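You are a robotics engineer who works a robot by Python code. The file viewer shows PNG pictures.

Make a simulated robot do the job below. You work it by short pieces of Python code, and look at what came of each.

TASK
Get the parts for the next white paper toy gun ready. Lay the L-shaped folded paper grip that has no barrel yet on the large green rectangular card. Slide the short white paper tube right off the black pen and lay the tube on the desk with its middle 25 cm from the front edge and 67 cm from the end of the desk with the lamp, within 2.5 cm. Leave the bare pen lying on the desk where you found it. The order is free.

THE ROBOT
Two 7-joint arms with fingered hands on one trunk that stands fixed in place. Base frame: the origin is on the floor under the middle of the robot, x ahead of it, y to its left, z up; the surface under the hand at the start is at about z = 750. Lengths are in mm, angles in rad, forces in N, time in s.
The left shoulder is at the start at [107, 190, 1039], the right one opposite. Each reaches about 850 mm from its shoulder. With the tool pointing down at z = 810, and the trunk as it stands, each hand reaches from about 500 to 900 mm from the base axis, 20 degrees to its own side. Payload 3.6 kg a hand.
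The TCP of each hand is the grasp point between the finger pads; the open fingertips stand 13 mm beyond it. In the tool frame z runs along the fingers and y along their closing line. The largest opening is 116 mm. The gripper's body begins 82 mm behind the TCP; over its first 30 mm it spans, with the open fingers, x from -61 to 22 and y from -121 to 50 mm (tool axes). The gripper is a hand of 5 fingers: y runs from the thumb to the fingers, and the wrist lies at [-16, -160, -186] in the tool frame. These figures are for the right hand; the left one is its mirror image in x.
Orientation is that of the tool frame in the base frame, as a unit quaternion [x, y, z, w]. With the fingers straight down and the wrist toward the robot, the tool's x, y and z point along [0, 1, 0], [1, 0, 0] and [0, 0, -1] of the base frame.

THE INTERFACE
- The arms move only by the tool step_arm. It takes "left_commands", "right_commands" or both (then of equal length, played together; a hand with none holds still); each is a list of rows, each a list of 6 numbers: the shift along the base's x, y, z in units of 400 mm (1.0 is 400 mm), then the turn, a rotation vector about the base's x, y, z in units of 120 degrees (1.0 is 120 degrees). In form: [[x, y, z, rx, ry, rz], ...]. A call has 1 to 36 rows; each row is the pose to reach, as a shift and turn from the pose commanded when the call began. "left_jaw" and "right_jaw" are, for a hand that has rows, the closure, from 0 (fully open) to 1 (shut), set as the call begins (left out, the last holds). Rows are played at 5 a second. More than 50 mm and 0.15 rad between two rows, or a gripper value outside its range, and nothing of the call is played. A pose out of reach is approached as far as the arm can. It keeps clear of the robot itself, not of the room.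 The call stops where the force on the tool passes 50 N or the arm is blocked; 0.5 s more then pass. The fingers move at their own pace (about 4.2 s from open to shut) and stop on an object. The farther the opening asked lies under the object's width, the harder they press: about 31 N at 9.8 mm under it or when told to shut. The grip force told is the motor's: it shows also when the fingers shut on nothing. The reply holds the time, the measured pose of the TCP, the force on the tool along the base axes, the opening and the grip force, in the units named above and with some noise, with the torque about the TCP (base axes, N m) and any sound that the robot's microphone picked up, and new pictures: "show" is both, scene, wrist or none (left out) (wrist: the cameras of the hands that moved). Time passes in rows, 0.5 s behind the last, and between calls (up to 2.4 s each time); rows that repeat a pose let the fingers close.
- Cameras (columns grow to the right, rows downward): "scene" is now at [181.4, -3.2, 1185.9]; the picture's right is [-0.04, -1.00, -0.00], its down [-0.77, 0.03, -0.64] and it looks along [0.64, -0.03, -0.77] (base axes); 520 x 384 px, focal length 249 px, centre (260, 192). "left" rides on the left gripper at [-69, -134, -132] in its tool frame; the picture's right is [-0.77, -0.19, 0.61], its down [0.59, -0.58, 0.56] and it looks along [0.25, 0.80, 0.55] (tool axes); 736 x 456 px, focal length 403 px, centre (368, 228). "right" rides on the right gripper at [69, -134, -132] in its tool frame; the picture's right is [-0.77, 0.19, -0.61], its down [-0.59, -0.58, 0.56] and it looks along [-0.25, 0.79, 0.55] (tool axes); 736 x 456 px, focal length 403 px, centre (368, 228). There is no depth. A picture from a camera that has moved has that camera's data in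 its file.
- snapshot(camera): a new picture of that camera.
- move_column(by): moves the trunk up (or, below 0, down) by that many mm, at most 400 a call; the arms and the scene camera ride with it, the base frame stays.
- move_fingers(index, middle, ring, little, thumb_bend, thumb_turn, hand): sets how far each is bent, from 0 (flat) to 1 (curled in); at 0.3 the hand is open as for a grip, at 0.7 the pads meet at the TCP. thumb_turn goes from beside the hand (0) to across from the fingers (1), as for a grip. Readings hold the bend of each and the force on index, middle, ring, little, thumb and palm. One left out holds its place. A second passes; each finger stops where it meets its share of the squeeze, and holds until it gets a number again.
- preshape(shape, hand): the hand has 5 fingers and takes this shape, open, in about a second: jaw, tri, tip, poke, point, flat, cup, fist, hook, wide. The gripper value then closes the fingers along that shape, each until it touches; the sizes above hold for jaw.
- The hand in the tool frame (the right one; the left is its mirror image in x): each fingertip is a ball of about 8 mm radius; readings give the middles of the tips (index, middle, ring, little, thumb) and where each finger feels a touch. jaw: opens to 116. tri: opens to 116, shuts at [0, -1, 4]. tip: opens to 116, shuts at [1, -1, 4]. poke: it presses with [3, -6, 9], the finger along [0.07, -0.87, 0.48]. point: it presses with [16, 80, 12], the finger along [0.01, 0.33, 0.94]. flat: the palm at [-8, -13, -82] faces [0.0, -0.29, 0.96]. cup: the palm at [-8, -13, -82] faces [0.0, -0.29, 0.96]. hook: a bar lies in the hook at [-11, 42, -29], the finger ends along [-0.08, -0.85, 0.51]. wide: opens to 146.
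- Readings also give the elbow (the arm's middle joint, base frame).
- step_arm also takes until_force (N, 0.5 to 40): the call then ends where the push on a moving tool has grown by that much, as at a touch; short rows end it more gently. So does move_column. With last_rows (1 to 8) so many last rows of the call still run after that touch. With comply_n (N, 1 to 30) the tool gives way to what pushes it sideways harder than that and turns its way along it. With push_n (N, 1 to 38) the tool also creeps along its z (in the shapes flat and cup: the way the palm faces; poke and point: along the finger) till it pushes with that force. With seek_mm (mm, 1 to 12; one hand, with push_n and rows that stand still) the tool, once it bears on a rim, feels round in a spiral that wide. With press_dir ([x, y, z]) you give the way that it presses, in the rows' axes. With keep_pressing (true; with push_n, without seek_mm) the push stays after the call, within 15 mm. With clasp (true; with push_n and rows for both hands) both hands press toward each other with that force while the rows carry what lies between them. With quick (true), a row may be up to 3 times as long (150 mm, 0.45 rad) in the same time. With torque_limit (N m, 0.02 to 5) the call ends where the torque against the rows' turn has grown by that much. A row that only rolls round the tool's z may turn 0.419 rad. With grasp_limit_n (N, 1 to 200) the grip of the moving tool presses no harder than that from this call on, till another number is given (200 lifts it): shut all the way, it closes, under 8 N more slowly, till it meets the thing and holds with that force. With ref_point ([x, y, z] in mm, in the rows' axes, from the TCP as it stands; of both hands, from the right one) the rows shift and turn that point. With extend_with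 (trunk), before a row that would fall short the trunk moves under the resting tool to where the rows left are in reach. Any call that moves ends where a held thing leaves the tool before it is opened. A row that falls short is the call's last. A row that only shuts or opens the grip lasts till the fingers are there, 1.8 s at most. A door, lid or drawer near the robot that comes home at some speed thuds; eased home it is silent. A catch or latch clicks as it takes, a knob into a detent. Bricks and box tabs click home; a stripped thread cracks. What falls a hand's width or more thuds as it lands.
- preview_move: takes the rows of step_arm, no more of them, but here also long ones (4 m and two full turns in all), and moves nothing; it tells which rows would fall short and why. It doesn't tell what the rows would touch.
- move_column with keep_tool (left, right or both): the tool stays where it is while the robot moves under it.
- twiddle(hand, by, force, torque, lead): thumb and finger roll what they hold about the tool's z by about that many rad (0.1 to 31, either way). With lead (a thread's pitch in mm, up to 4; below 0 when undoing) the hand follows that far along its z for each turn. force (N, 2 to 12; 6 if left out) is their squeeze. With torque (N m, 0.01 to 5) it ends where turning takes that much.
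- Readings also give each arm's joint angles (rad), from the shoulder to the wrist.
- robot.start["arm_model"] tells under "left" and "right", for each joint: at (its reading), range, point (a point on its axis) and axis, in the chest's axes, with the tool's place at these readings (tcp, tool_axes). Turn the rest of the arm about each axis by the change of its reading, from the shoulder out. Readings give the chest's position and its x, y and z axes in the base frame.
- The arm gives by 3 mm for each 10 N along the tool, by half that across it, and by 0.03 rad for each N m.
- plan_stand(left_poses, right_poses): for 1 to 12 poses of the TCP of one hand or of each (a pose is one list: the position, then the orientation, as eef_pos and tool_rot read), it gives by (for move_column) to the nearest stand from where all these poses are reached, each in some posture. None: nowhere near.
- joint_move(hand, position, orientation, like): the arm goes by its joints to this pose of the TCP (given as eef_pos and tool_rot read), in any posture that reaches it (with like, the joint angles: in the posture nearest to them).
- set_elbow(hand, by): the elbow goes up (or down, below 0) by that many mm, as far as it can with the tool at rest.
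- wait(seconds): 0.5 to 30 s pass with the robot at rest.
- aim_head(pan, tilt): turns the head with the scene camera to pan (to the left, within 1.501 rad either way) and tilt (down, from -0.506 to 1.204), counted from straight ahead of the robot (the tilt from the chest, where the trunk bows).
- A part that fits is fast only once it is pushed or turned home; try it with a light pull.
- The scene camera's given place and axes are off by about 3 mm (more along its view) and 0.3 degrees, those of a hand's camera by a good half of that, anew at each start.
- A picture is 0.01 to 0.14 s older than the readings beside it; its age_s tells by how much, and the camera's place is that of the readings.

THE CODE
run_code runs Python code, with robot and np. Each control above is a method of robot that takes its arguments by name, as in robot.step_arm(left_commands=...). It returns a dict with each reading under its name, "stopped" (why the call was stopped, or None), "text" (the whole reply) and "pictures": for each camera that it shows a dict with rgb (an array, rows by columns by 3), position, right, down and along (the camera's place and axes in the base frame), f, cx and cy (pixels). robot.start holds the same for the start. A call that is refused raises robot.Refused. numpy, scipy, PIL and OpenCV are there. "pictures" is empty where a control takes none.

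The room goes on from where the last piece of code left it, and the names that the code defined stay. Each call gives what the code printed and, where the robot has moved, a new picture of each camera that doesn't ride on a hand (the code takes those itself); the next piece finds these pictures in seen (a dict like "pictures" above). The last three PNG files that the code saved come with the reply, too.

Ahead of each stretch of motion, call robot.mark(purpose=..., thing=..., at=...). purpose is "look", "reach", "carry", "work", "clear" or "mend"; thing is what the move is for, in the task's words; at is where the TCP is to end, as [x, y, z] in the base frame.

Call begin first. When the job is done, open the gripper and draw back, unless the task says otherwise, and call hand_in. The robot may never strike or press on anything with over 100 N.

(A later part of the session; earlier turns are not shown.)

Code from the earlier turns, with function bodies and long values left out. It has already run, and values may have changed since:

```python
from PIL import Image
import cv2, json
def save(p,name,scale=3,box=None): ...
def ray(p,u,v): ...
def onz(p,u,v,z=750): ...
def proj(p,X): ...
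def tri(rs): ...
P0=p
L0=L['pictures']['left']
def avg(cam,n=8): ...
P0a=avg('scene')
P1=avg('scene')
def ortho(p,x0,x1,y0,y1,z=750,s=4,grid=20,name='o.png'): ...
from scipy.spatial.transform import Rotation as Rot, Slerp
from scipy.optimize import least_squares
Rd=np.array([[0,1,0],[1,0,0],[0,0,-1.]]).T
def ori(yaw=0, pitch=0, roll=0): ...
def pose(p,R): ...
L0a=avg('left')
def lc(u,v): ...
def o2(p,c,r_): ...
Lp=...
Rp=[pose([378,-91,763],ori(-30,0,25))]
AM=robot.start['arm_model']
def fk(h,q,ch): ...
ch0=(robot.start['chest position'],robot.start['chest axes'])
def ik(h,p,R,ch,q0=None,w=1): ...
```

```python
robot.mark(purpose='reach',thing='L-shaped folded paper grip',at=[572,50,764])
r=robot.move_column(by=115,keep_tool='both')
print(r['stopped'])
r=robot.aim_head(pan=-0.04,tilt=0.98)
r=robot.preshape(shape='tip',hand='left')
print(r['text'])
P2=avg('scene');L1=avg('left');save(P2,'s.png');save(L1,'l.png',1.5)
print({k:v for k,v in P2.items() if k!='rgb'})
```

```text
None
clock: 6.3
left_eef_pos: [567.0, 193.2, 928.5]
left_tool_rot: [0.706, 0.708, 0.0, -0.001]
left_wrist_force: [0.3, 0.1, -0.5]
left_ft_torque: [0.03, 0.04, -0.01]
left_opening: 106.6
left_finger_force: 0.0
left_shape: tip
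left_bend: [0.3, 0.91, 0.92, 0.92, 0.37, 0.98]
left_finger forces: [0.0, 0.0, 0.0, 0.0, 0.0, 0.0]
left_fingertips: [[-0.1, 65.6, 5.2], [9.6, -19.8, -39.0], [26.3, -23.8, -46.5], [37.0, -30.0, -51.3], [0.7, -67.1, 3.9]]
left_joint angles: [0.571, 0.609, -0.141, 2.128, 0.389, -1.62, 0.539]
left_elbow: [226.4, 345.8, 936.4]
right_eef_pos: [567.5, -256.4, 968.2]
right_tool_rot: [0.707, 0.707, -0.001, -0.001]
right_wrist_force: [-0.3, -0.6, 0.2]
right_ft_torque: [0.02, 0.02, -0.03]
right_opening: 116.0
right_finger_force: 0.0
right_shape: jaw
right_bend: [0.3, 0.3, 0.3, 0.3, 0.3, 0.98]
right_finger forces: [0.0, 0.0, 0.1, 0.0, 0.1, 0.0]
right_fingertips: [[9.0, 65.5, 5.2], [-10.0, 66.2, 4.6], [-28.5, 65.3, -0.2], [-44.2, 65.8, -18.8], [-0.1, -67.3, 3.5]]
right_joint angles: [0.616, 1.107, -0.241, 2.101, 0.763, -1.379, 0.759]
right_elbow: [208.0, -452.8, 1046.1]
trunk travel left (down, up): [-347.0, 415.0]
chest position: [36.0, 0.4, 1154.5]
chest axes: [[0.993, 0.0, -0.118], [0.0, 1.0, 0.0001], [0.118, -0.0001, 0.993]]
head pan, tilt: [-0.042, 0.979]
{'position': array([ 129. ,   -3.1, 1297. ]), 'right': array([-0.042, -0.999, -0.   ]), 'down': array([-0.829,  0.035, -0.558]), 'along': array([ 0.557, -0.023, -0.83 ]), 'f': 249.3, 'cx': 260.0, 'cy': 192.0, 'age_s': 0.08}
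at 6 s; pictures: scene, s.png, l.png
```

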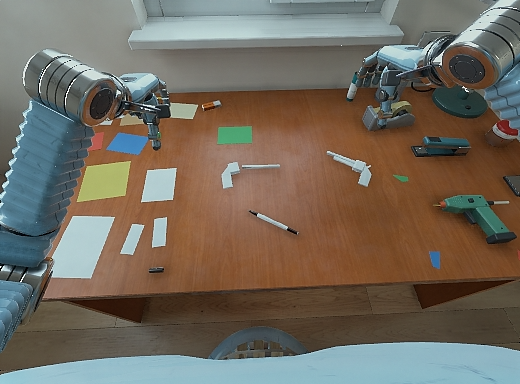

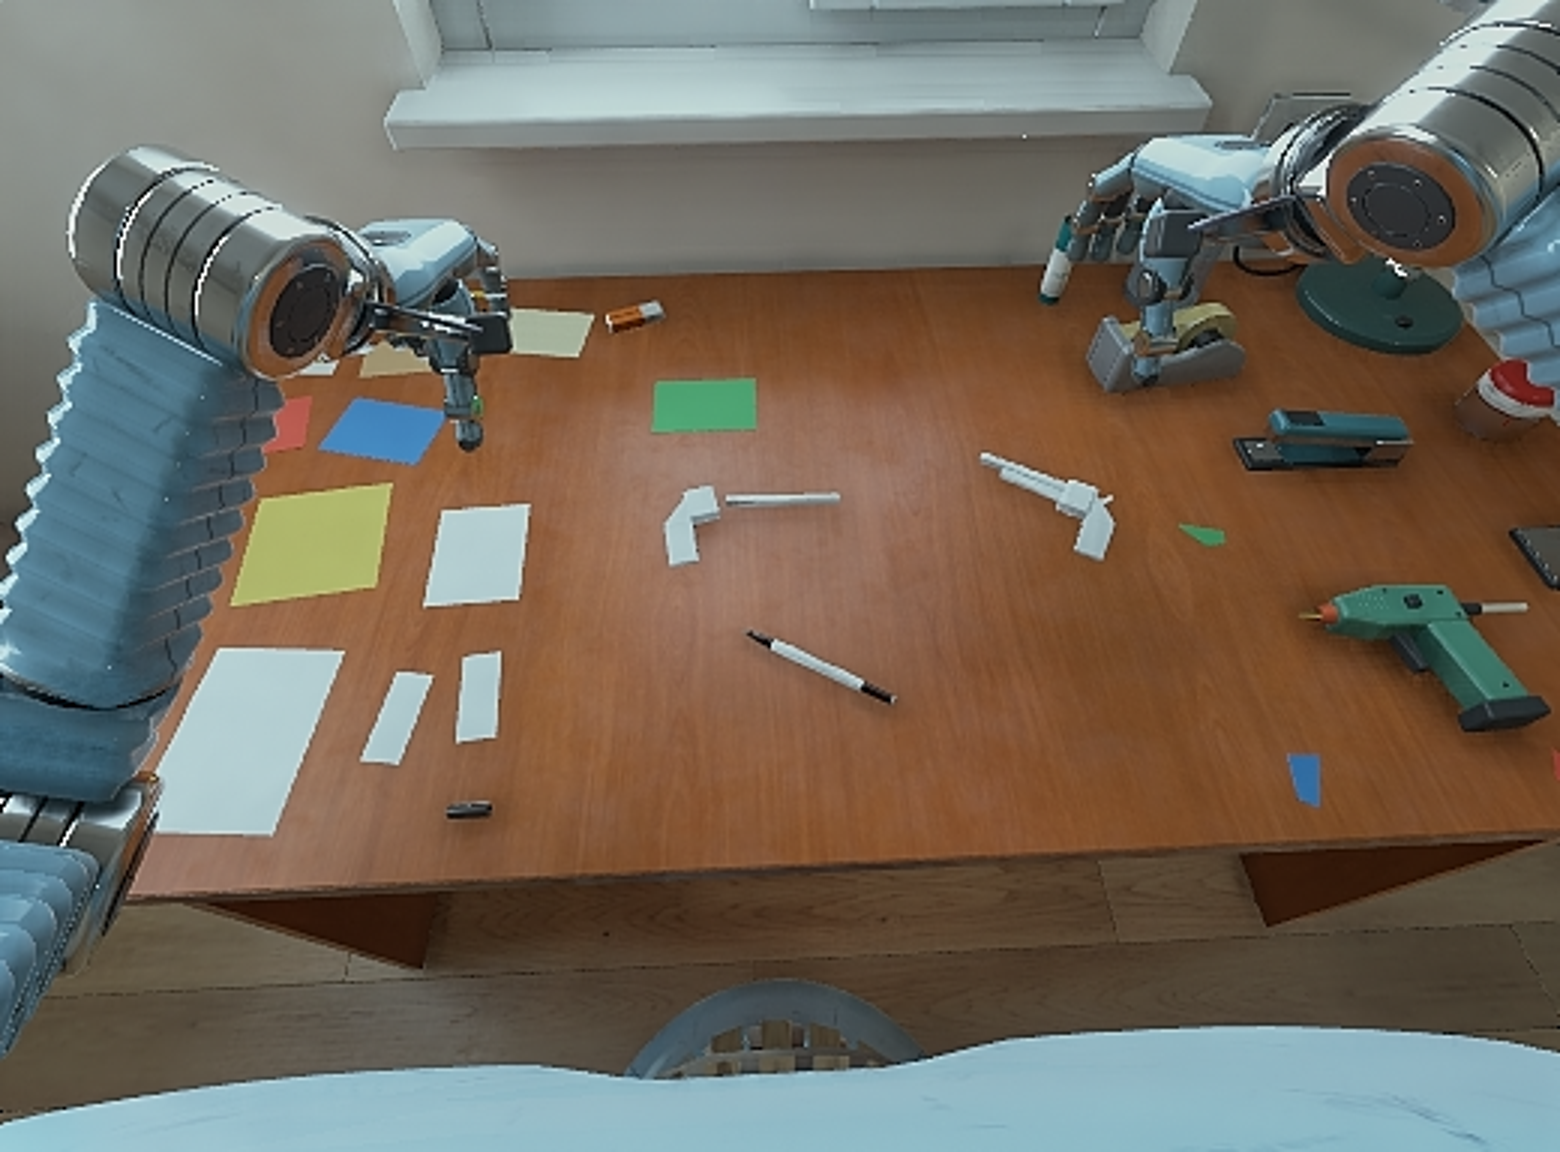

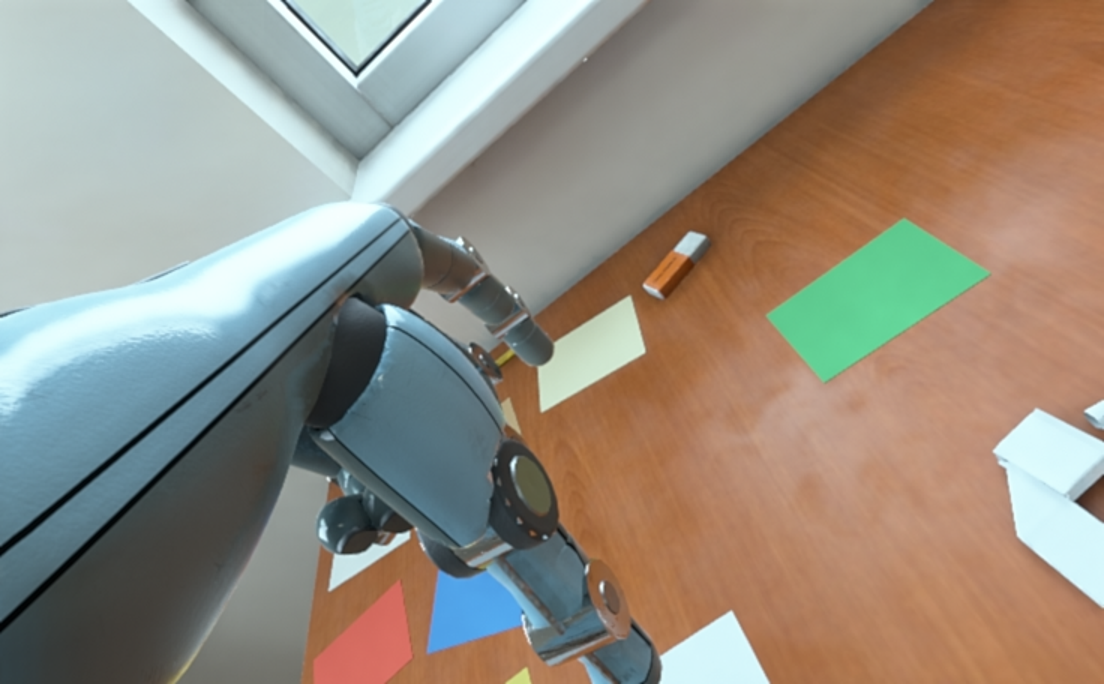

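```python
last=r
CMD={h:(np.array(r[h+'_eef_pos'],float),Rot.from_quat(r[h+'_tool_rot'])) for h in ('left','right')}
def meas(h,r=None):
    r=r or last; return np.array(r[h+'_eef_pos'],float),Rot.from_quat(r[h+'_tool_rot'])
def tips(h,r=None):
    r=r or last; p,R=meas(h,r); return p+R.apply(np.array(r[h+'_fingertips']))
def curve(h,p,R,n,via=(),rr=(0,1),start=None,ease=True):
    p0,R0_=start or CMD[h]; R=R if R is not None else R0_
    c=[p0]+[np.array(v,float) for v in via]+[np.array(p,float)]
    sl=Slerp([0,1],Rot.concatenate([R0_,R]));out=[]
    for i in range(1,n+1):
        t=i/n; s=(1-np.cos(np.pi*t))/2 if ease else t
        q=list(c)
        while len(q)>1: q=[a*(1-s)+b*s for a,b in zip(q,q[1:])]
        out.append((q[0],sl(float(np.clip((s-rr[0])/(rr[1]-rr[0]),0,1)))))
    return out
def rows(h,ps):
    p0,R0_=CMD[h]
    return [[float(x) for x in np.r_[(p-p0)/400,(R*R0_.inv()).as_rotvec()/np.radians(120)]] for p,R in ps]
def rep(r,hs=('left','right')):
    print('t',r['clock'],'stopped',r['stopped'],[l for l in r['text'].split('\n') if not l.startswith(('left_','right_','clock','trunk','chest','head'))])
    for h in hs:
        print(h,r[h+'_eef_pos'],'cmd',CMD[h][0].round(1),'roterr',(meas(h,r)[1]*CMD[h][1].inv()).as_rotvec().round(3),'F',r[h+'_wrist_force'],'T',r[h+'_ft_torque'],'open',r[h+'_opening'],'grip',r[h+'_finger_force'],r[h+'_finger forces'])
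        print('   tips',r[h+'_fingertips'][0],r[h+'_fingertips'][4],tips(h,r)[[0,4]].round(1).tolist(),'q',r[h+'_joint angles'],'elbow',r[h+'_elbow'])
        for k in r:
            if k.startswith(h) and k not in robot.start: print('  ',k,r[k])
def go(left=None,right=None,**kw):
    global last
    a={}
    if left: a['left_commands']=rows('left',left)
    if right: a['right_commands']=rows('right',right)
    r=robot.step_arm(**a,**kw);last=r
    for h,ps in (('left',left),('right',right)):
        if ps: CMD[h]=ps[-1] if not r['stopped'] else meas(h,r)
    rep(r,[h for h,ps in (('left',left),('right',right)) if ps]);return r
def prev(left=None,right=None):
    a={}
    if left: a['left_commands']=rows('left',left)
    if right: a['right_commands']=rows('right',right)
    t=robot.preview_move(**a)['text'];print(t);return t
path=curve('left',[570,51,803],ori(14),12,via=[[569,70,880]])
prev(left=path)
r=go(left=path,left_jaw=0.45)
L2=avg('left');save(L2,'l.png',2)
ortho(L2,490,620,0,110,z=762,s=8,grid=10,name='o.png')
```

```text
every row is in reach
left fingertips at the last pose, as now bent (base frame): [[633.0, 67.0, 800.0], [548.0, 55.0, 843.0], [538.0, 70.0, 852.0], [532.0, 80.0, 858.0], [505.0, 35.0, 799.0]]
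t 9.2 stopped None ["left joints allow a turn about the tool's z of: [2.094, -1.396]"]
left [570.3, 49.1, 802.8] cmd [570.  51. 803.] roterr [-0.001 -0.002 -0.006] F [-1.2, -0.3, 0.2] T [0.03, 0.01, 0.01] open 63.7 grip 0.1 [0.0, 0.1, 0.0, 0.0, 0.1, 0.0]
   tips [0.2, 39.0, 4.7] [-0.5, -40.7, 4.6] [[608.2, 58.5, 798.1], [530.9, 39.0, 798.2]] q [0.59, 0.241, -0.595, 1.822, -0.227, -1.574, 0.96] elbow [231.4, 233.5, 888.6]
   left joints allow a turn about the tool's z of [2.094, -1.396]
at 9 s; pictures: scene, l.png, o.png
```

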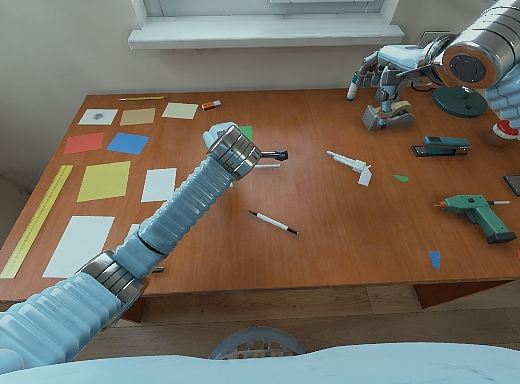

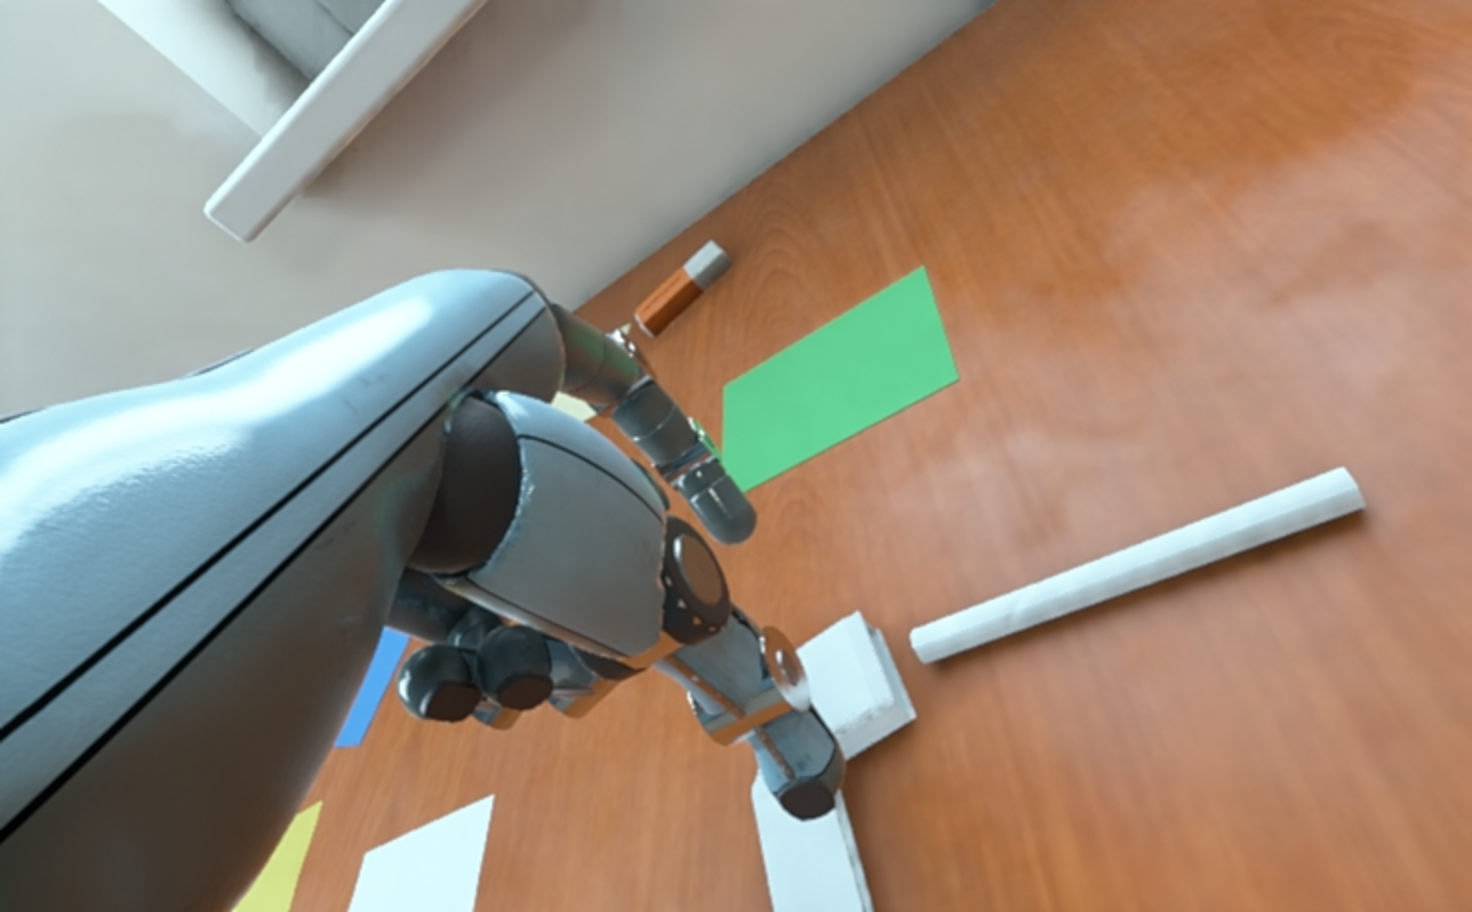

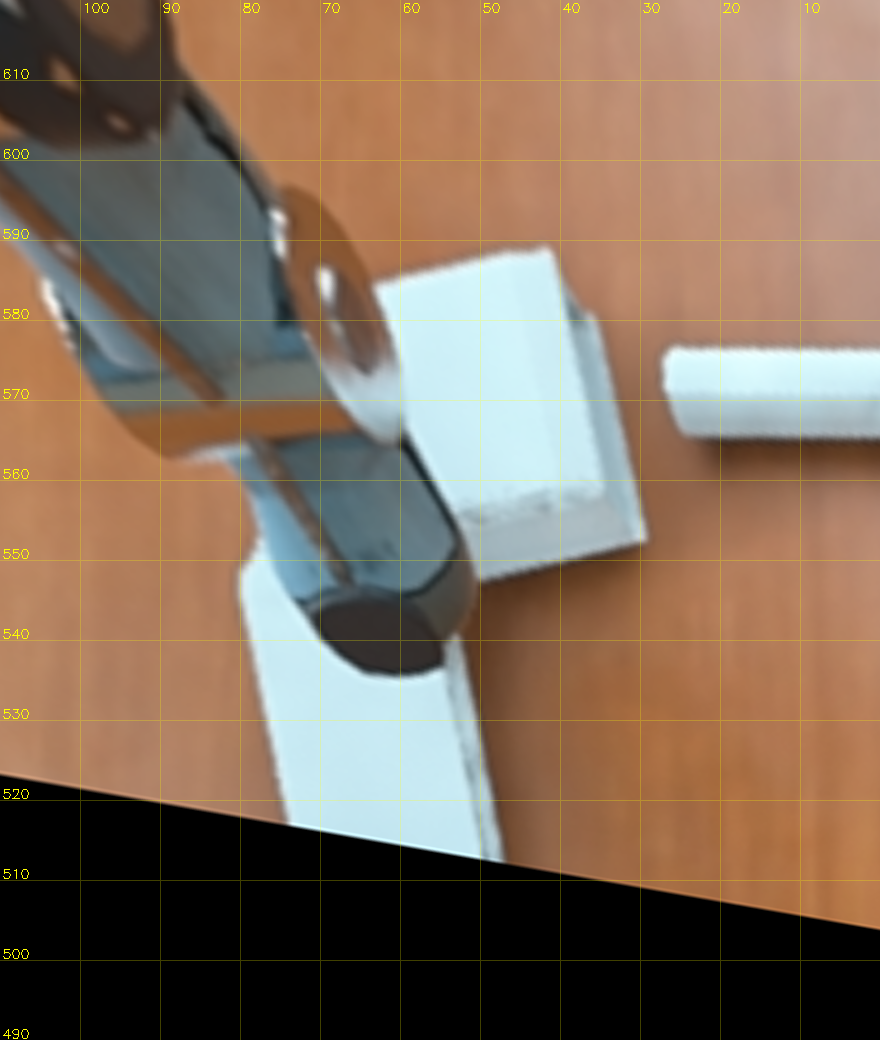

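```python
print('far-right top',tri([ray(L2,860/2,611/2),lc(303,158)]))
print('near-right bottom',onz(L2,916/2,717/2,750),'far-right bottom',onz(L2,879/2,628/2,750))
for z in (761,763,765): print(z,'near-right top',onz(L2,892/2,699/2,z),onz(L2,860/2,611/2,z), onz(L0a,630+398/5,240+452/5,z), onz(L0a,630+158/5,240+302/5,z))
print('handle right bottom',onz(L2,843/2,792/2,750),onz(L2,872/2,910/2,750))
print('card',tri([ray(L2,923/2,265/2),ray(L0,903/1.5,218/1.5),ray(P0,755/3,404/3)]),tri([ray(L2,959/2,379/2),ray(L0,990/1.5,273/1.5),ray(P0,757/3,458/3)]))
print(onz(L2,923/2,265/2),onz(L2,959/2,379/2),onz(L2,724/2,386/2))
print(proj(L2,tips('left'))*2)
save(L2,'l.png',6,(330,230,490,456))
```

```text
far-right top (array([590.892,  41.563, 760.584]), [0.8933452822472534, 0.8933452822470745])
near-right bottom [559.311  34.713 750.   ] far-right bottom [589.633  41.545 750.   ]
761 near-right top [559.976  35.513 761.   ] [589.489  41.341 761.   ] [554.167  61.268 761.   ] [584.641  67.678 761.   ]
763 near-right top [558.78  34.55 763.  ] [587.956  40.311 763.   ] [553.362  61.685 763.   ] [583.634  68.053 763.   ]
765 near-right top [557.585  33.586 765.   ] [586.423  39.281 765.   ] [552.557  62.102 765.   ] [582.627  68.427 765.   ]
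handle right bottom [545.739  58.929 750.   ] [516.544  54.109 750.   ]
card (array([750.06 ,  -2.187, 749.249]), [1.2551444625807358, 0.17178820593347846, 1.3739038903431302]) (array([675.6  ,  -2.371, 749.022]), [1.3574096365207917, 0.35713660315523177, 1.040922266181381])
[746.705  -2.169 750.   ] [672.537  -2.314 750.   ] [746.035 101.792 750.   ]
[[733.38  518.074]
 [612.269 609.294]
 [517.605 666.137]
 [436.225 680.097]
 [806.537 760.93 ]]
at 9 s; pictures: l.png
```

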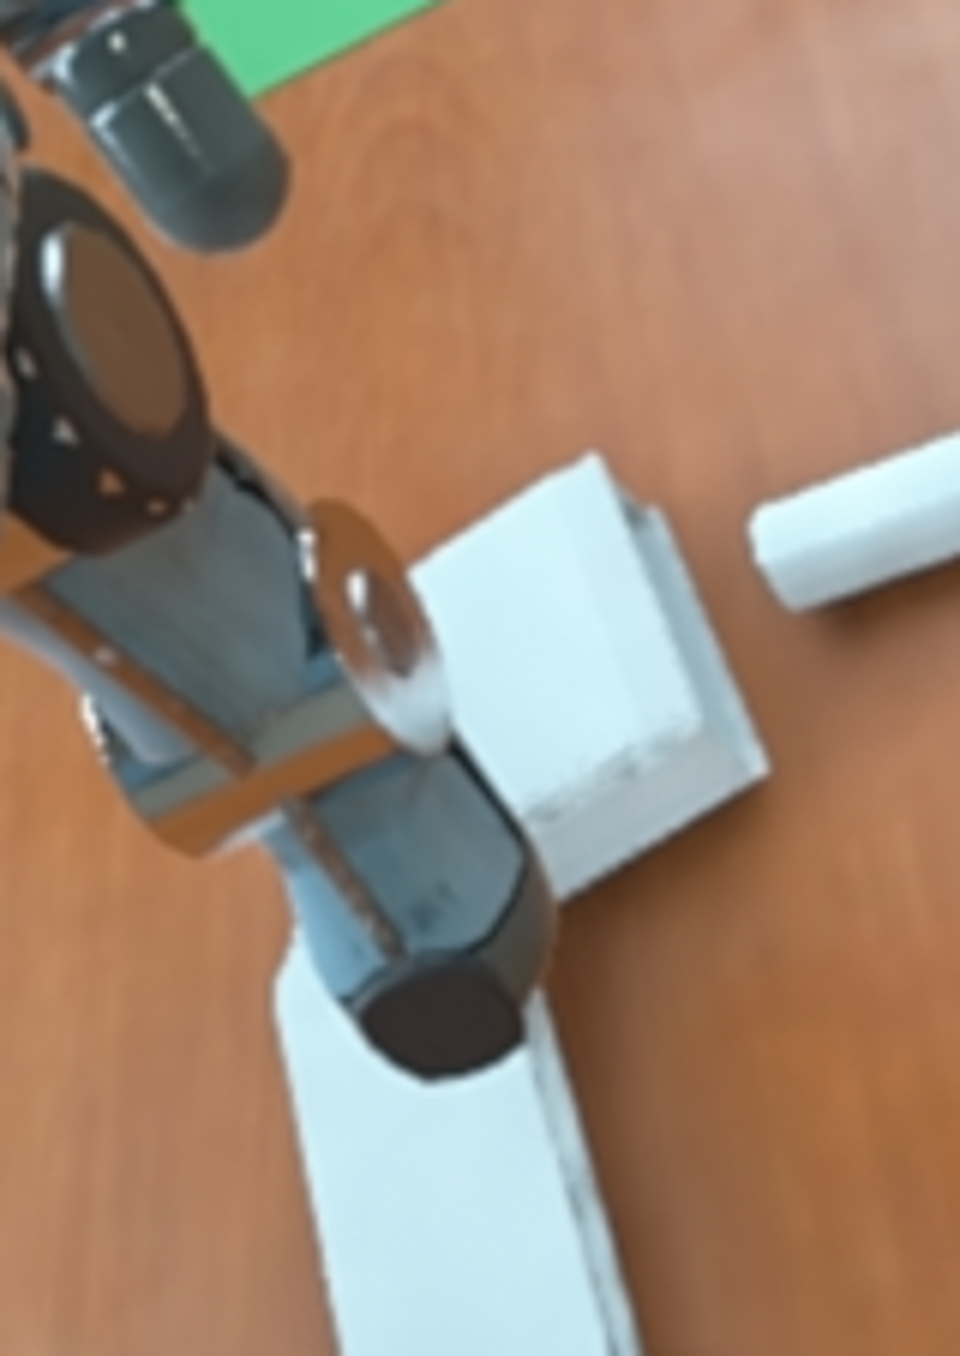

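```python
robot.mark(purpose='reach',thing='L-shaped folded paper grip',at=[572.5,52,763])
path=curve('left',[572.5,52,761.5],ori(13),9,via=[[572.5,52,785]])
r=go(left=path,left_jaw=0.55,until_force=3)
L3=avg('left',4);save(L3,'l.png',2)
```

```text
t 12.1 stopped stopped in row 9 (left hand): the force on the tool changed by as much as was asked; the commanded pose now lies on the row's line, as far along as the tool got ["left joints allow a turn about the tool's z of: [2.094, -1.222]", "stopped in row 9 (left hand): the force on the tool changed by as much as was asked; the commanded pose now lies on the row's line, as far along as the tool got"]
left [573.0, 51.8, 763.4] cmd [573.   51.8 763.4] roterr [0. 0. 0.] F [-0.1, 0.2, 2.3] T [-0.01, -0.01, -0.01] open 53.1 grip 0.0 [1.1, 0.0, 0.0, 0.0, 0.3, 0.0]
   tips [0.2, 33.8, 3.5] [0.6, -35.4, 5.3] [[605.9, 59.5, 760.0], [538.4, 44.6, 758.0]] q [0.545, 0.243, -0.618, 1.737, -0.257, -1.447, 0.993] elbow [214.9, 232.4, 879.9]
   left_touch [[-4.5, 33.8, 14.0], None, None, None, [0.4, -35.8, 12.9]]
   left joints allow a turn about the tool's z of [2.094, -1.222]
at 12 s; pictures: scene, l.png
```

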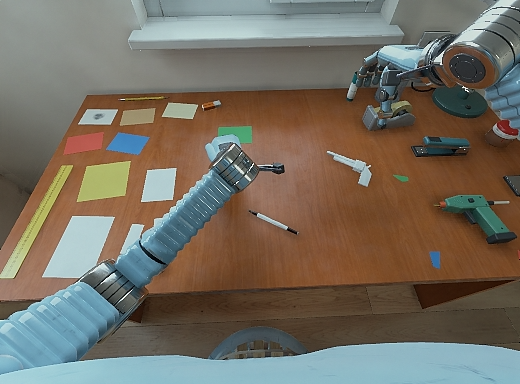

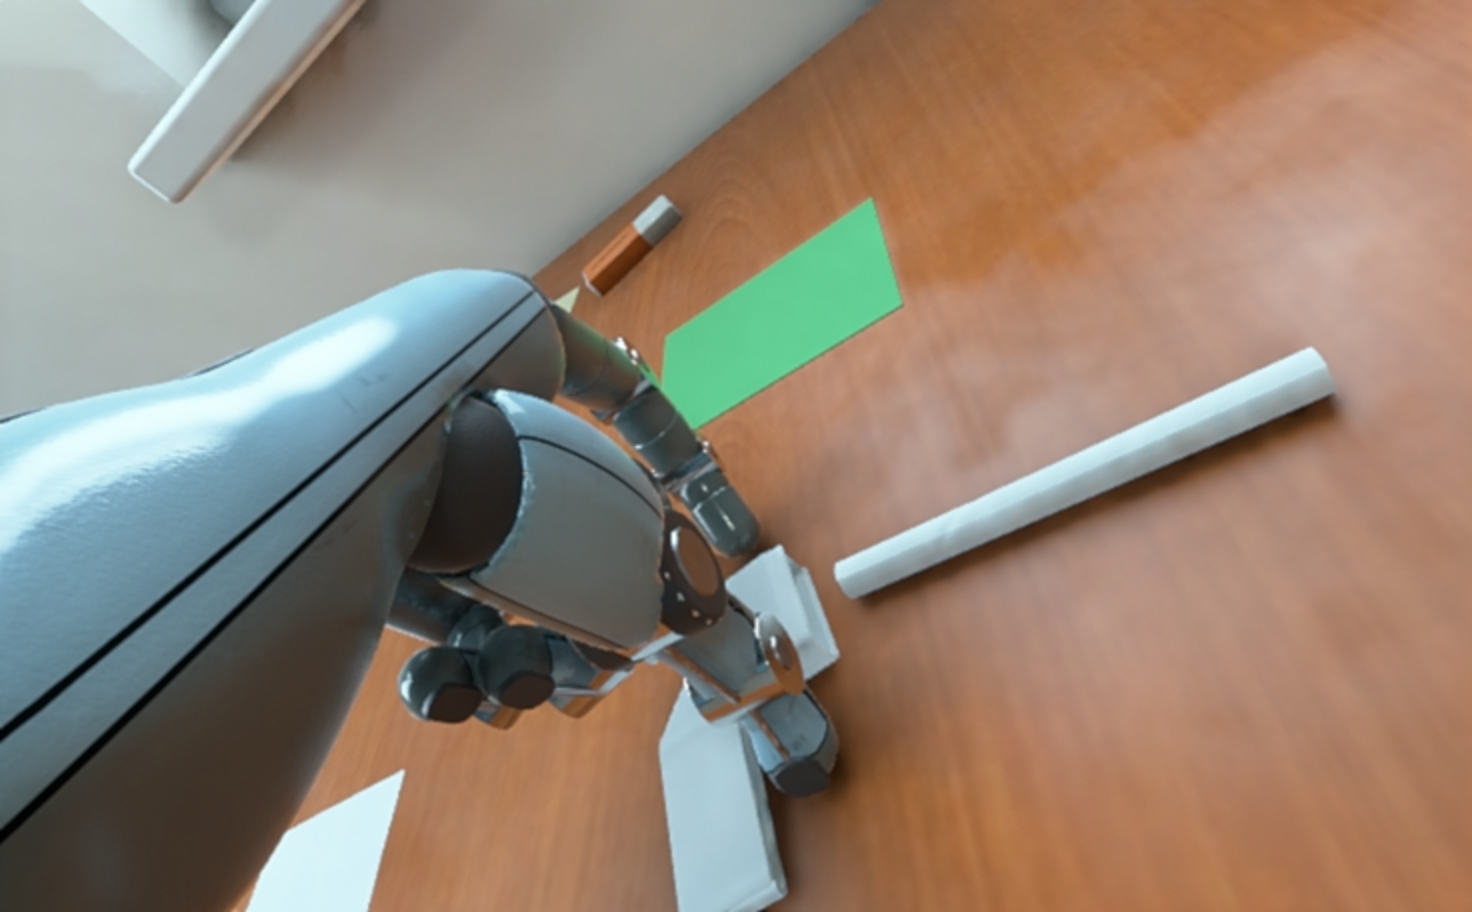

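```python
path=curve('left',CMD['left'][0]+[0,0,0.8],None,1)*3
r=go(left=path,left_jaw=1,grasp_limit_n=5)
L3=avg('left',4);save(L3,'l.png',5,(300,230,490,456))
```

```text
t 14.2 stopped None ["left joints allow a turn about the tool's z of: [2.094, -1.222]"]
left [572.5, 50.1, 763.9] cmd [573.   51.8 764.2] roterr [-0.  0.  0.] F [-0.5, 0.6, -0.4] T [-0.01, -0.01, 0.0] open 26.0 grip 5.0 [5.5, 0.1, 0.0, 0.1, 5.5, 0.1]
   tips [0.1, 22.2, 4.0] [-0.9, -22.1, 3.4] [[594.1, 55.1, 760.0], [551.2, 44.3, 760.4]] q [0.545, 0.243, -0.618, 1.74, -0.257, -1.45, 0.991] elbow [214.9, 232.4, 879.9]
   left_mean force [-0.12, 0.28, -0.18]
   left_touch [[-0.8, 15.7, 3.8], None, None, None, [-0.9, -14.4, 3.0]]
   left joints allow a turn about the tool's z of [2.094, -1.222]
at 14 s; pictures: scene, l.png
```

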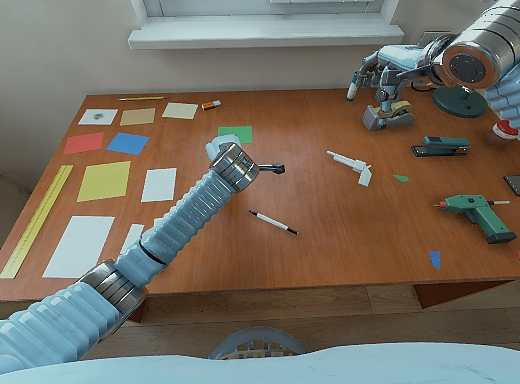

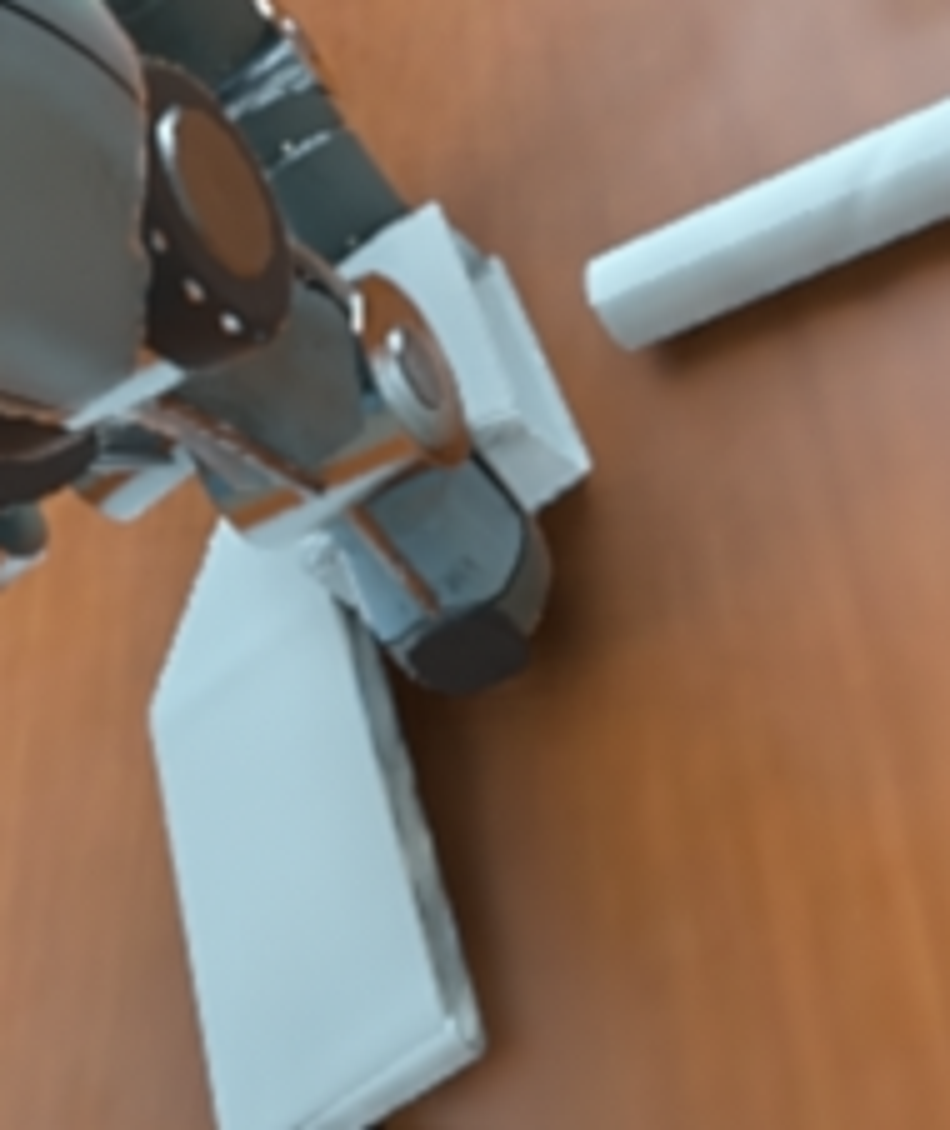

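```python
ol=np.array([(590,41.5),(584.5,67.7),(551,84.5),(505,77),(509,53),(560,35)])-[572.5,51]
a=np.radians(-53);o_=ol@np.array([[np.cos(a),np.sin(a)],[-np.sin(a),np.cos(a)]])
print(o_.min(0),o_.max(0));T=np.array([712,50])-(o_.min(0)+o_.max(0))/2;print(T)
robot.mark(purpose='carry',thing='L-shaped folded paper grip',at=[float(T[0]),float(T[1]),765])
p0=CMD['left'][0]
path=curve('left',[T[0],T[1],778],ori(-40),18,via=[p0+[0,0,60],[T[0],T[1],825]],rr=(0.12,0.95))
t=prev(left=path)
if 'every row' in t:
    r=go(left=path)
    L3=avg('left',4);save(L3,'l.png',2)
```

```text
[-36.618 -19.693] [20.559 69.555]
[720.029  25.069]
every row is in reach
left fingertips at the last pose, as now bent (base frame): [[736.0, 11.0, 774.0], [709.0, 45.0, 821.0], [714.0, 62.0, 839.0], [721.0, 71.0, 847.0], [701.0, 38.0, 774.0]]
t 18.3 stopped None ["left joints allow a turn about the tool's z of: [0.0, 0.0]"]
left [719.4, 25.6, 777.4] cmd [720.   25.1 778. ] roterr [ 0.001 -0.002  0.004] F [0.6, -1.1, -0.5] T [0.01, -0.04, -0.01] open 26.0 grip 5.2 [5.3, 0.0, 0.0, 0.1, 5.3, 0.1]
   tips [0.1, 22.2, 4.0] [-0.9, -22.1, 3.4] [[736.5, 11.5, 773.4], [701.8, 39.1, 774.0]] q [1.023, 0.365, -0.557, 0.859, 1.056, -0.752, -0.424] elbow [333.2, 236.6, 992.3]
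   left_touch [[-1.6, 16.2, 4.6], None, None, None, [-1.3, -15.3, 3.3]]
   left joints allow a turn about the tool's z of [0.0, 0.0]
at 18 s; pictures: scene, l.png
```

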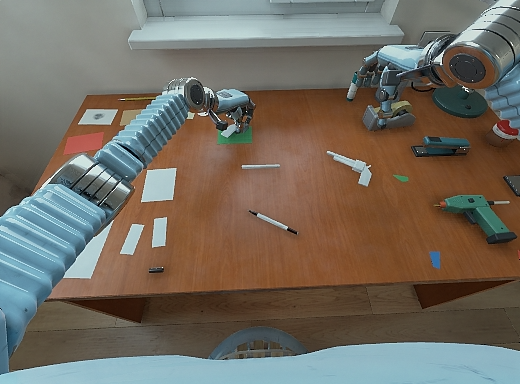

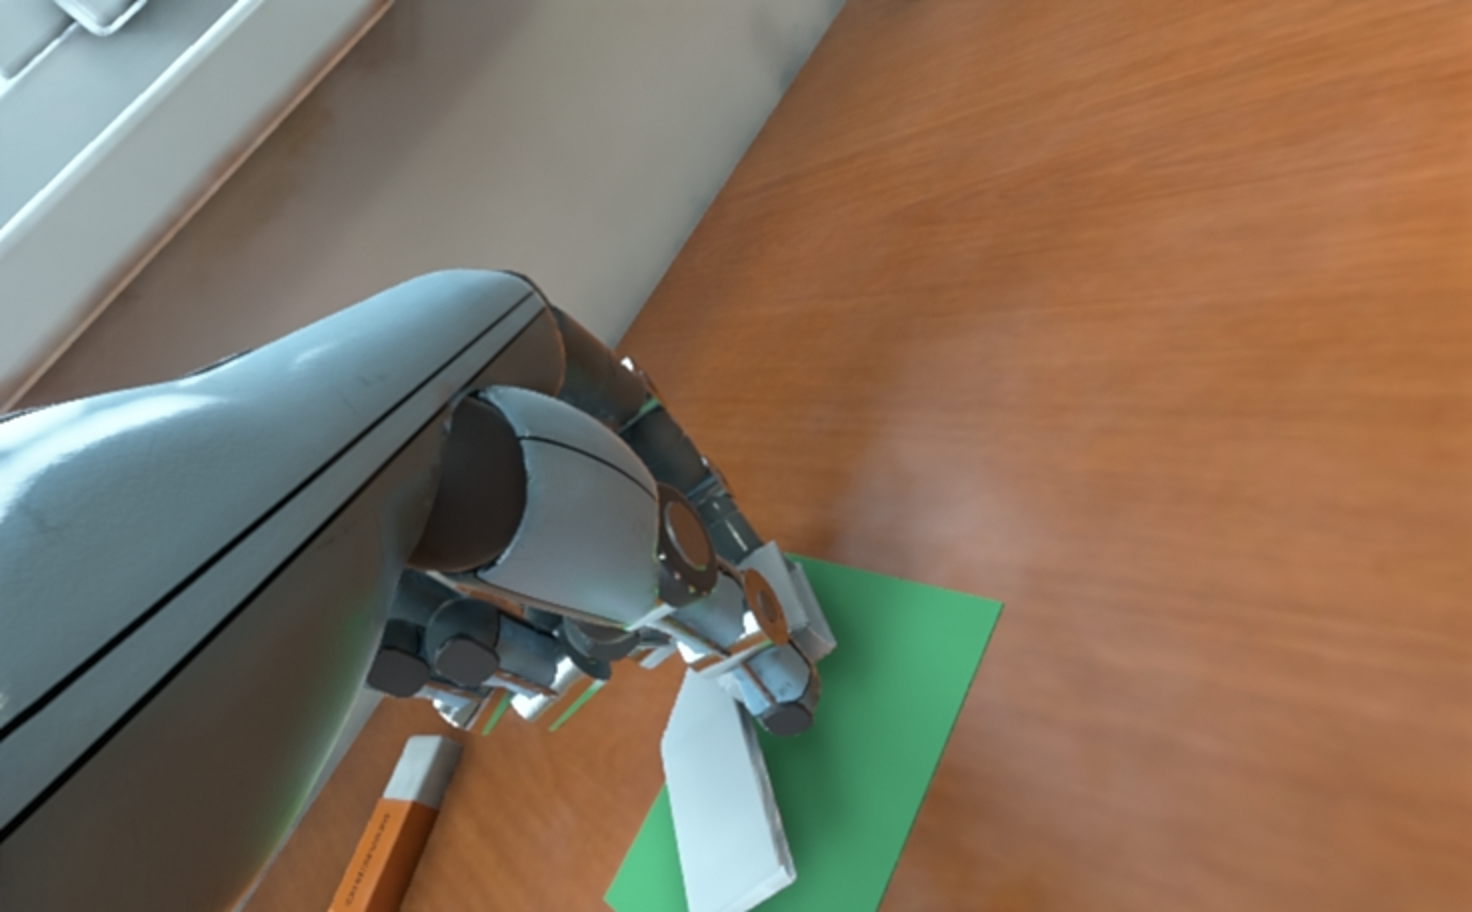

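```python
print(onz(L3,1003/2,603/2),onz(L3,604/2,896/2))
r=go(left=curve('left',[T[0]-0.5,T[1]+1,764.3],None,5),until_force=2.5)
robot.mark(purpose='clear',thing='L-shaped folded paper grip',at=[float(T[0]),float(T[1]),800])
r=go(left=curve('left',CMD['left'][0]+[0,0,1],None,3),left_jaw=0.62)
L3=avg('left',4);save(L3,'l.png',2)
```

```text
[673.336  -3.361 750.   ] [747.702 100.916 750.   ]
t 19.6 stopped None ["left joints allow a turn about the tool's z of: [0.0, 0.0]"]
left [717.4, 26.3, 765.3] cmd [719.5  26.1 764.3] roterr [ 0.001 -0.002  0.004] F [-0.6, 0.7, 1.2] T [0.02, -0.03, -0.01] open 26.1 grip 5.2 [5.7, 0.0, 0.1, 0.0, 5.6, 0.1]
   tips [0.1, 22.2, 4.0] [-0.9, -22.1, 3.4] [[734.5, 12.2, 761.3], [699.8, 39.8, 761.9]] q [1.016, 0.351, -0.553, 0.822, 1.072, -0.726, -0.464] elbow [333.7, 233.3, 991.4]
   left_touch [[-0.6, 16.4, 3.8], None, None, None, [-1.0, -15.1, 3.6]]
   left joints allow a turn about the tool's z of [0.0, 0.0]
t 21.3 stopped None ["left joints allow a turn about the tool's z of: [0.0, 0.0]"]
left [717.8, 26.1, 765.5] cmd [719.5  26.1 765.3] roterr [0.002 0.001 0.004] F [0.5, -0.5, 1.2] T [-0.02, -0.02, -0.04] open 45.0 grip 0.1 [0.0, 0.0, 0.1, 0.0, 0.0, 0.1]
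   tips [-0.1, 31.5, 4.1] [-1.3, -29.7, 4.9] [[741.9, 5.9, 761.3], [694.1, 44.1, 760.7]] q [1.018, 0.351, -0.553, 0.819, 1.072, -0.726, -0.466] elbow [333.9, 231.9, 992.2]
   left joints allow a turn about the tool's z of [0.0, 0.0]
at 21 s; pictures: scene, l.png
```

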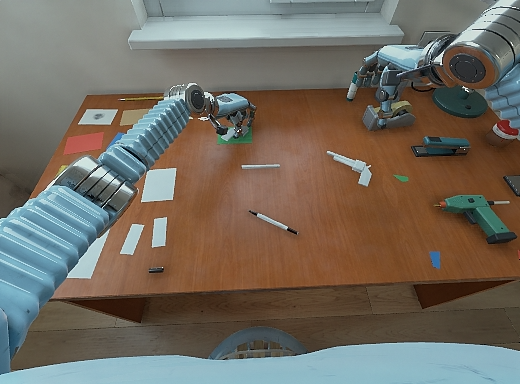

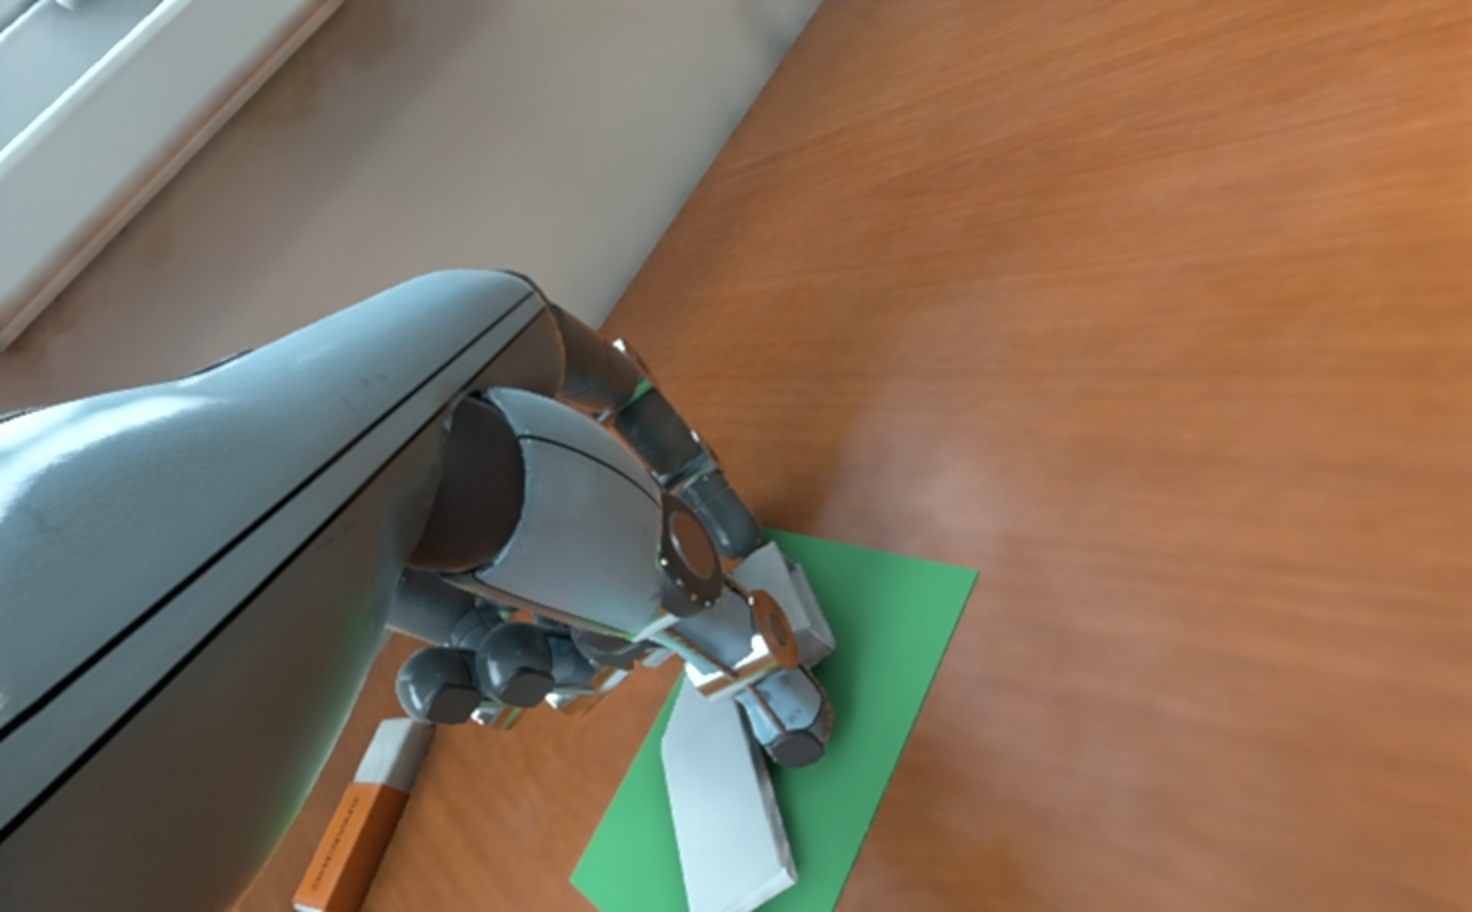

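```python
tip_=np.array([440,15,755.]);rear=np.array([371,-103,755.]);u=(tip_-rear)/np.linalg.norm(tip_-rear);yaw=-np.degrees(np.arctan2(u[0],u[1]));print(u,yaw)
def tcp_for(ball,R): return np.array(ball)-R.apply([0,0,4])
RL=ori(yaw,0,-23);RR=ori(yaw,0,25)
gl=tcp_for(rear+u*89+[0,0,4],RL);gr=tcp_for(rear+u*13+[0,0,4],RR);print(gl,gr)
pl=curve('left',gl+[0,0,32],RL,22,via=[CMD['left'][0]+[0,0,110],gl+[40,60,110]],rr=(0.15,0.9))
pr=curve('right',gr+[0,0,32],RR,22,via=[gr+[20,-70,110]],rr=(0,0.95))
prev(left=pl,right=pr)
prev(left=pl+[(gl,RL),(gl+u*60,RL),(gl+u*125,RL)],right=pr+[(gr,RR)]*3)
ch=(last['chest position'],last['chest axes'])
for h,g,R_ in (('left',gl,RL),('right',gr,RR)):
    for dz in (0,32):
        q,e,pts=ik(h,g+[0,0,dz],R_,ch,np.array(last[h+'_joint angles']));print(h,q,e,pts[3:].round().tolist())
print(gl+RL.apply([-69,-134,-132]),gr+RR.apply([69,-134,-132]))
# size of the hand camera from the earlier scene picture
for uv in [(510,313),(510,352),(470,352),(475,315)]:
    print(onz(P2,uv[0]/3,uv[1]/3,928.5+140)-[567,193.2,928.5])
for uv in [(1146,212),(1143,256),(1190,256),(1200,210)]:
    print(onz(P2,uv[0]/3,uv[1]/3,968.2+140)-[567.5,-256.4,968.2])
```

```text
[0.505 0.863 0.   ] -30.31678024760397
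[416.714 -24.822 762.682] [376.709 -93.237 762.625]
right hand would fall short: row 10, 11, 12, 13, 14, 15, 16, 17, 18, 19, 20, 21, 22 (row 10: joint 4 at its end (1 is at the shoulder); short by 22.0 mm and 0.052 rad; another posture of the arm reaches the last pose; with extend_with the robot looks for a place from which the rows are in reach)
left fingertips at the last pose, as now bent (base frame): [[442.0, -42.0, 791.0], [410.0, 7.0, 829.0], [415.0, 25.0, 832.0], [419.0, 39.0, 836.0], [388.0, -12.0, 791.0]]
right fingertips at the last pose, as now bent (base frame): [[438.0, -118.0, 795.0], [429.0, -133.0, 787.0], [420.0, -149.0, 784.0], [409.0, -169.0, 795.0], [319.0, -58.0, 792.0]]
right hand would fall short: row 10, 11, 12, 13, 14, 15, 16, 17, 18, 19, 20, 21, 22, 23 (row 10: joint 4 at its end (1 is at the shoulder); short by 22.0 mm and 0.052 rad; another posture of the arm reaches the last pose; with extend_with the robot looks for a place from which the rows are in reach)
left fingertips at the last pose, as now bent (base frame): [[505.0, 66.0, 759.0], [473.0, 115.0, 797.0], [478.0, 133.0, 800.0], [482.0, 147.0, 804.0], [451.0, 96.0, 759.0]]
right fingertips at the last pose, as now bent (base frame): [[438.0, -118.0, 763.0], [429.0, -133.0, 755.0], [420.0, -149.0, 752.0], [409.0, -169.0, 763.0], [319.0, -58.0, 760.0]]
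left [ 0.105  0.295 -0.401  2.093  0.558 -1.077  0.19 ] 0.01228756894065307 [[82.0, 272.0, 849.0], [168.0, 228.0, 856.0], [323.0, 132.0, 928.0], [351.0, 99.0, 894.0]]
left [ 0.146  0.308 -0.389  2.174  0.557 -1.172  0.262] 0.012435102481100246 [[96.0, 275.0, 851.0], [179.0, 230.0, 869.0], [323.0, 132.0, 960.0], [351.0, 99.0, 926.0]]
right [-0.078  0.478 -0.803  2.362 -0.611 -1.4    1.598] 0.015106993705624934 [[17.0, -317.0, 867.0], [79.0, -243.0, 867.0], [191.0, -93.0, 925.0], [235.0, -100.0, 891.0]]
right [-0.032  0.479 -0.804  2.458 -0.578 -1.516  1.543] 0.014766909844284222 [[32.0, -317.0, 865.0], [91.0, -241.0, 877.0], [191.0, -93.0, 957.0], [235.0, -100.0, 923.0]]
[295.013  32.513 911.149] [264.441 -19.77  911.419]
[-126.521  -79.03   140.   ]
[-155.095  -83.552  140.   ]
[-154.324  -65.132  140.   ]
[-127.346  -62.454  140.   ]
[-120.602   74.489  140.   ]
[-153.764   86.342  140.   ]
[-154.604   66.3    140.   ]
[-120.024   49.533  140.   ]
at 21 s; pictures: scene
```

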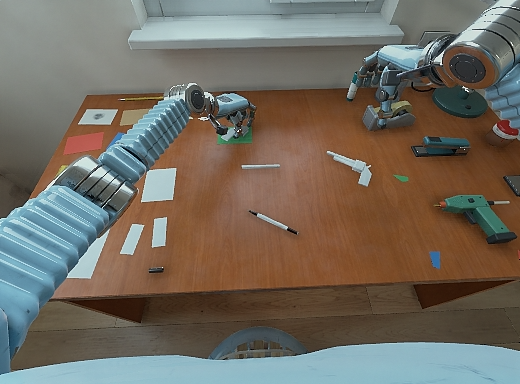

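```python
pr=curve('right',gr+[0,0,18],RR,22,via=[[540,-220,810],gr+[40,-30,25]],rr=(0,0.95))
pl=curve('left',gl+[0,0,22],RL,22,via=[CMD['left'][0]+[0,0,110],gl+[50,70,90]],rr=(0.15,0.9))
prev(left=pl+[(gl,RL),(gl+u*60,RL),(gl+u*125,RL)],right=pr+[(gr,RR)]*3)
q=np.array(last['right_joint angles'])
for (a,Ra),(b,Rb) in zip(pl,pr):
    q,e,pts=ik('right',b,Rb,ch,q)
    print(a.round(),b.round(),q.round(2),round(np.linalg.norm(a+Ra.apply([-72,-140,-138])-b-Rb.apply([72,-140,-138]))))
```

```text
every row is in reach
left fingertips at the last pose, as now bent (base frame): [[505.0, 66.0, 759.0], [473.0, 115.0, 797.0], [478.0, 133.0, 800.0], [482.0, 147.0, 804.0], [451.0, 96.0, 759.0]]
right fingertips at the last pose, as now bent (base frame): [[438.0, -118.0, 763.0], [429.0, -133.0, 755.0], [420.0, -149.0, 752.0], [409.0, -169.0, 763.0], [319.0, -58.0, 760.0]]
[720.  26. 767.] [ 567. -256.  966.] [ 0.61  1.1  -0.24  2.1   0.76 -1.38  0.76] 345
[719.  26. 772.] [ 566. -254.  959.] [ 0.59  1.1  -0.24  2.11  0.74 -1.37  0.78] 337
[718.  26. 779.] [ 563. -251.  948.] [ 0.57  1.08 -0.25  2.12  0.7  -1.36  0.81] 325
[715.  26. 789.] [ 559. -247.  933.] [ 0.53  1.06 -0.26  2.14  0.65 -1.35  0.84] 310
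[709.  27. 800.] [ 553. -241.  916.] [ 0.49  1.03 -0.28  2.16  0.58 -1.34  0.89] 293
[699.  27. 811.] [ 546. -233.  898.] [ 0.45  0.99 -0.3   2.18  0.51 -1.33  0.94] 275
[685.  28. 821.] [ 536. -223.  879.] [ 0.4   0.95 -0.32  2.21  0.42 -1.33  0.99] 258
[666.  28. 830.] [ 523. -212.  861.] [ 0.35  0.9  -0.35  2.24  0.33 -1.34  1.05] 242
[643.  28. 837.] [ 509. -200.  845.] [ 0.3   0.85 -0.38  2.27  0.23 -1.35  1.11] 227
[616.  28. 841.] [ 493. -186.  830.] [ 0.24  0.79 -0.42  2.3   0.12 -1.36  1.17] 211
[587.  27. 842.] [ 477. -172.  818.] [ 0.19  0.74 -0.46  2.33  0.02 -1.38  1.22] 195
[557.  25. 840.] [ 460. -159.  808.] [ 0.14  0.68 -0.5   2.36 -0.09 -1.39  1.27] 179
[528.  21. 836.] [ 444. -146.  800.] [ 0.1   0.63 -0.55  2.38 -0.19 -1.4   1.31] 162
[501.  16. 830.] [ 429. -133.  794.] [ 0.05  0.58 -0.59  2.39 -0.28 -1.41  1.35] 145
[478.  11. 823.] [ 415. -123.  789.] [ 0.02  0.54 -0.64  2.4  -0.36 -1.42  1.39] 128
[458.   4. 815.] [ 404. -114.  786.] [-0.02  0.51 -0.67  2.41 -0.44 -1.42  1.43] 112
[443.  -3. 807.] [ 395. -107.  784.] [-0.05  0.48 -0.7   2.41 -0.5  -1.42  1.46] 98
[432. -10. 800.] [ 388. -102.  783.] [-0.07  0.46 -0.72  2.41 -0.54 -1.42  1.48] 85
[425. -16. 794.] [383. -98. 782.] [-0.09  0.44 -0.74  2.41 -0.58 -1.42  1.5 ] 74
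[420. -21. 789.] [379. -95. 781.] [-0.09  0.44 -0.75  2.41 -0.59 -1.42  1.51] 66
[417. -24. 786.] [377. -94. 781.] [-0.1   0.43 -0.76  2.41 -0.6  -1.42  1.51] 62
[417. -25. 785.] [377. -93. 781.] [-0.1   0.43 -0.76  2.41 -0.6  -1.42  1.51] 60
at 21 s; pictures: scene
```

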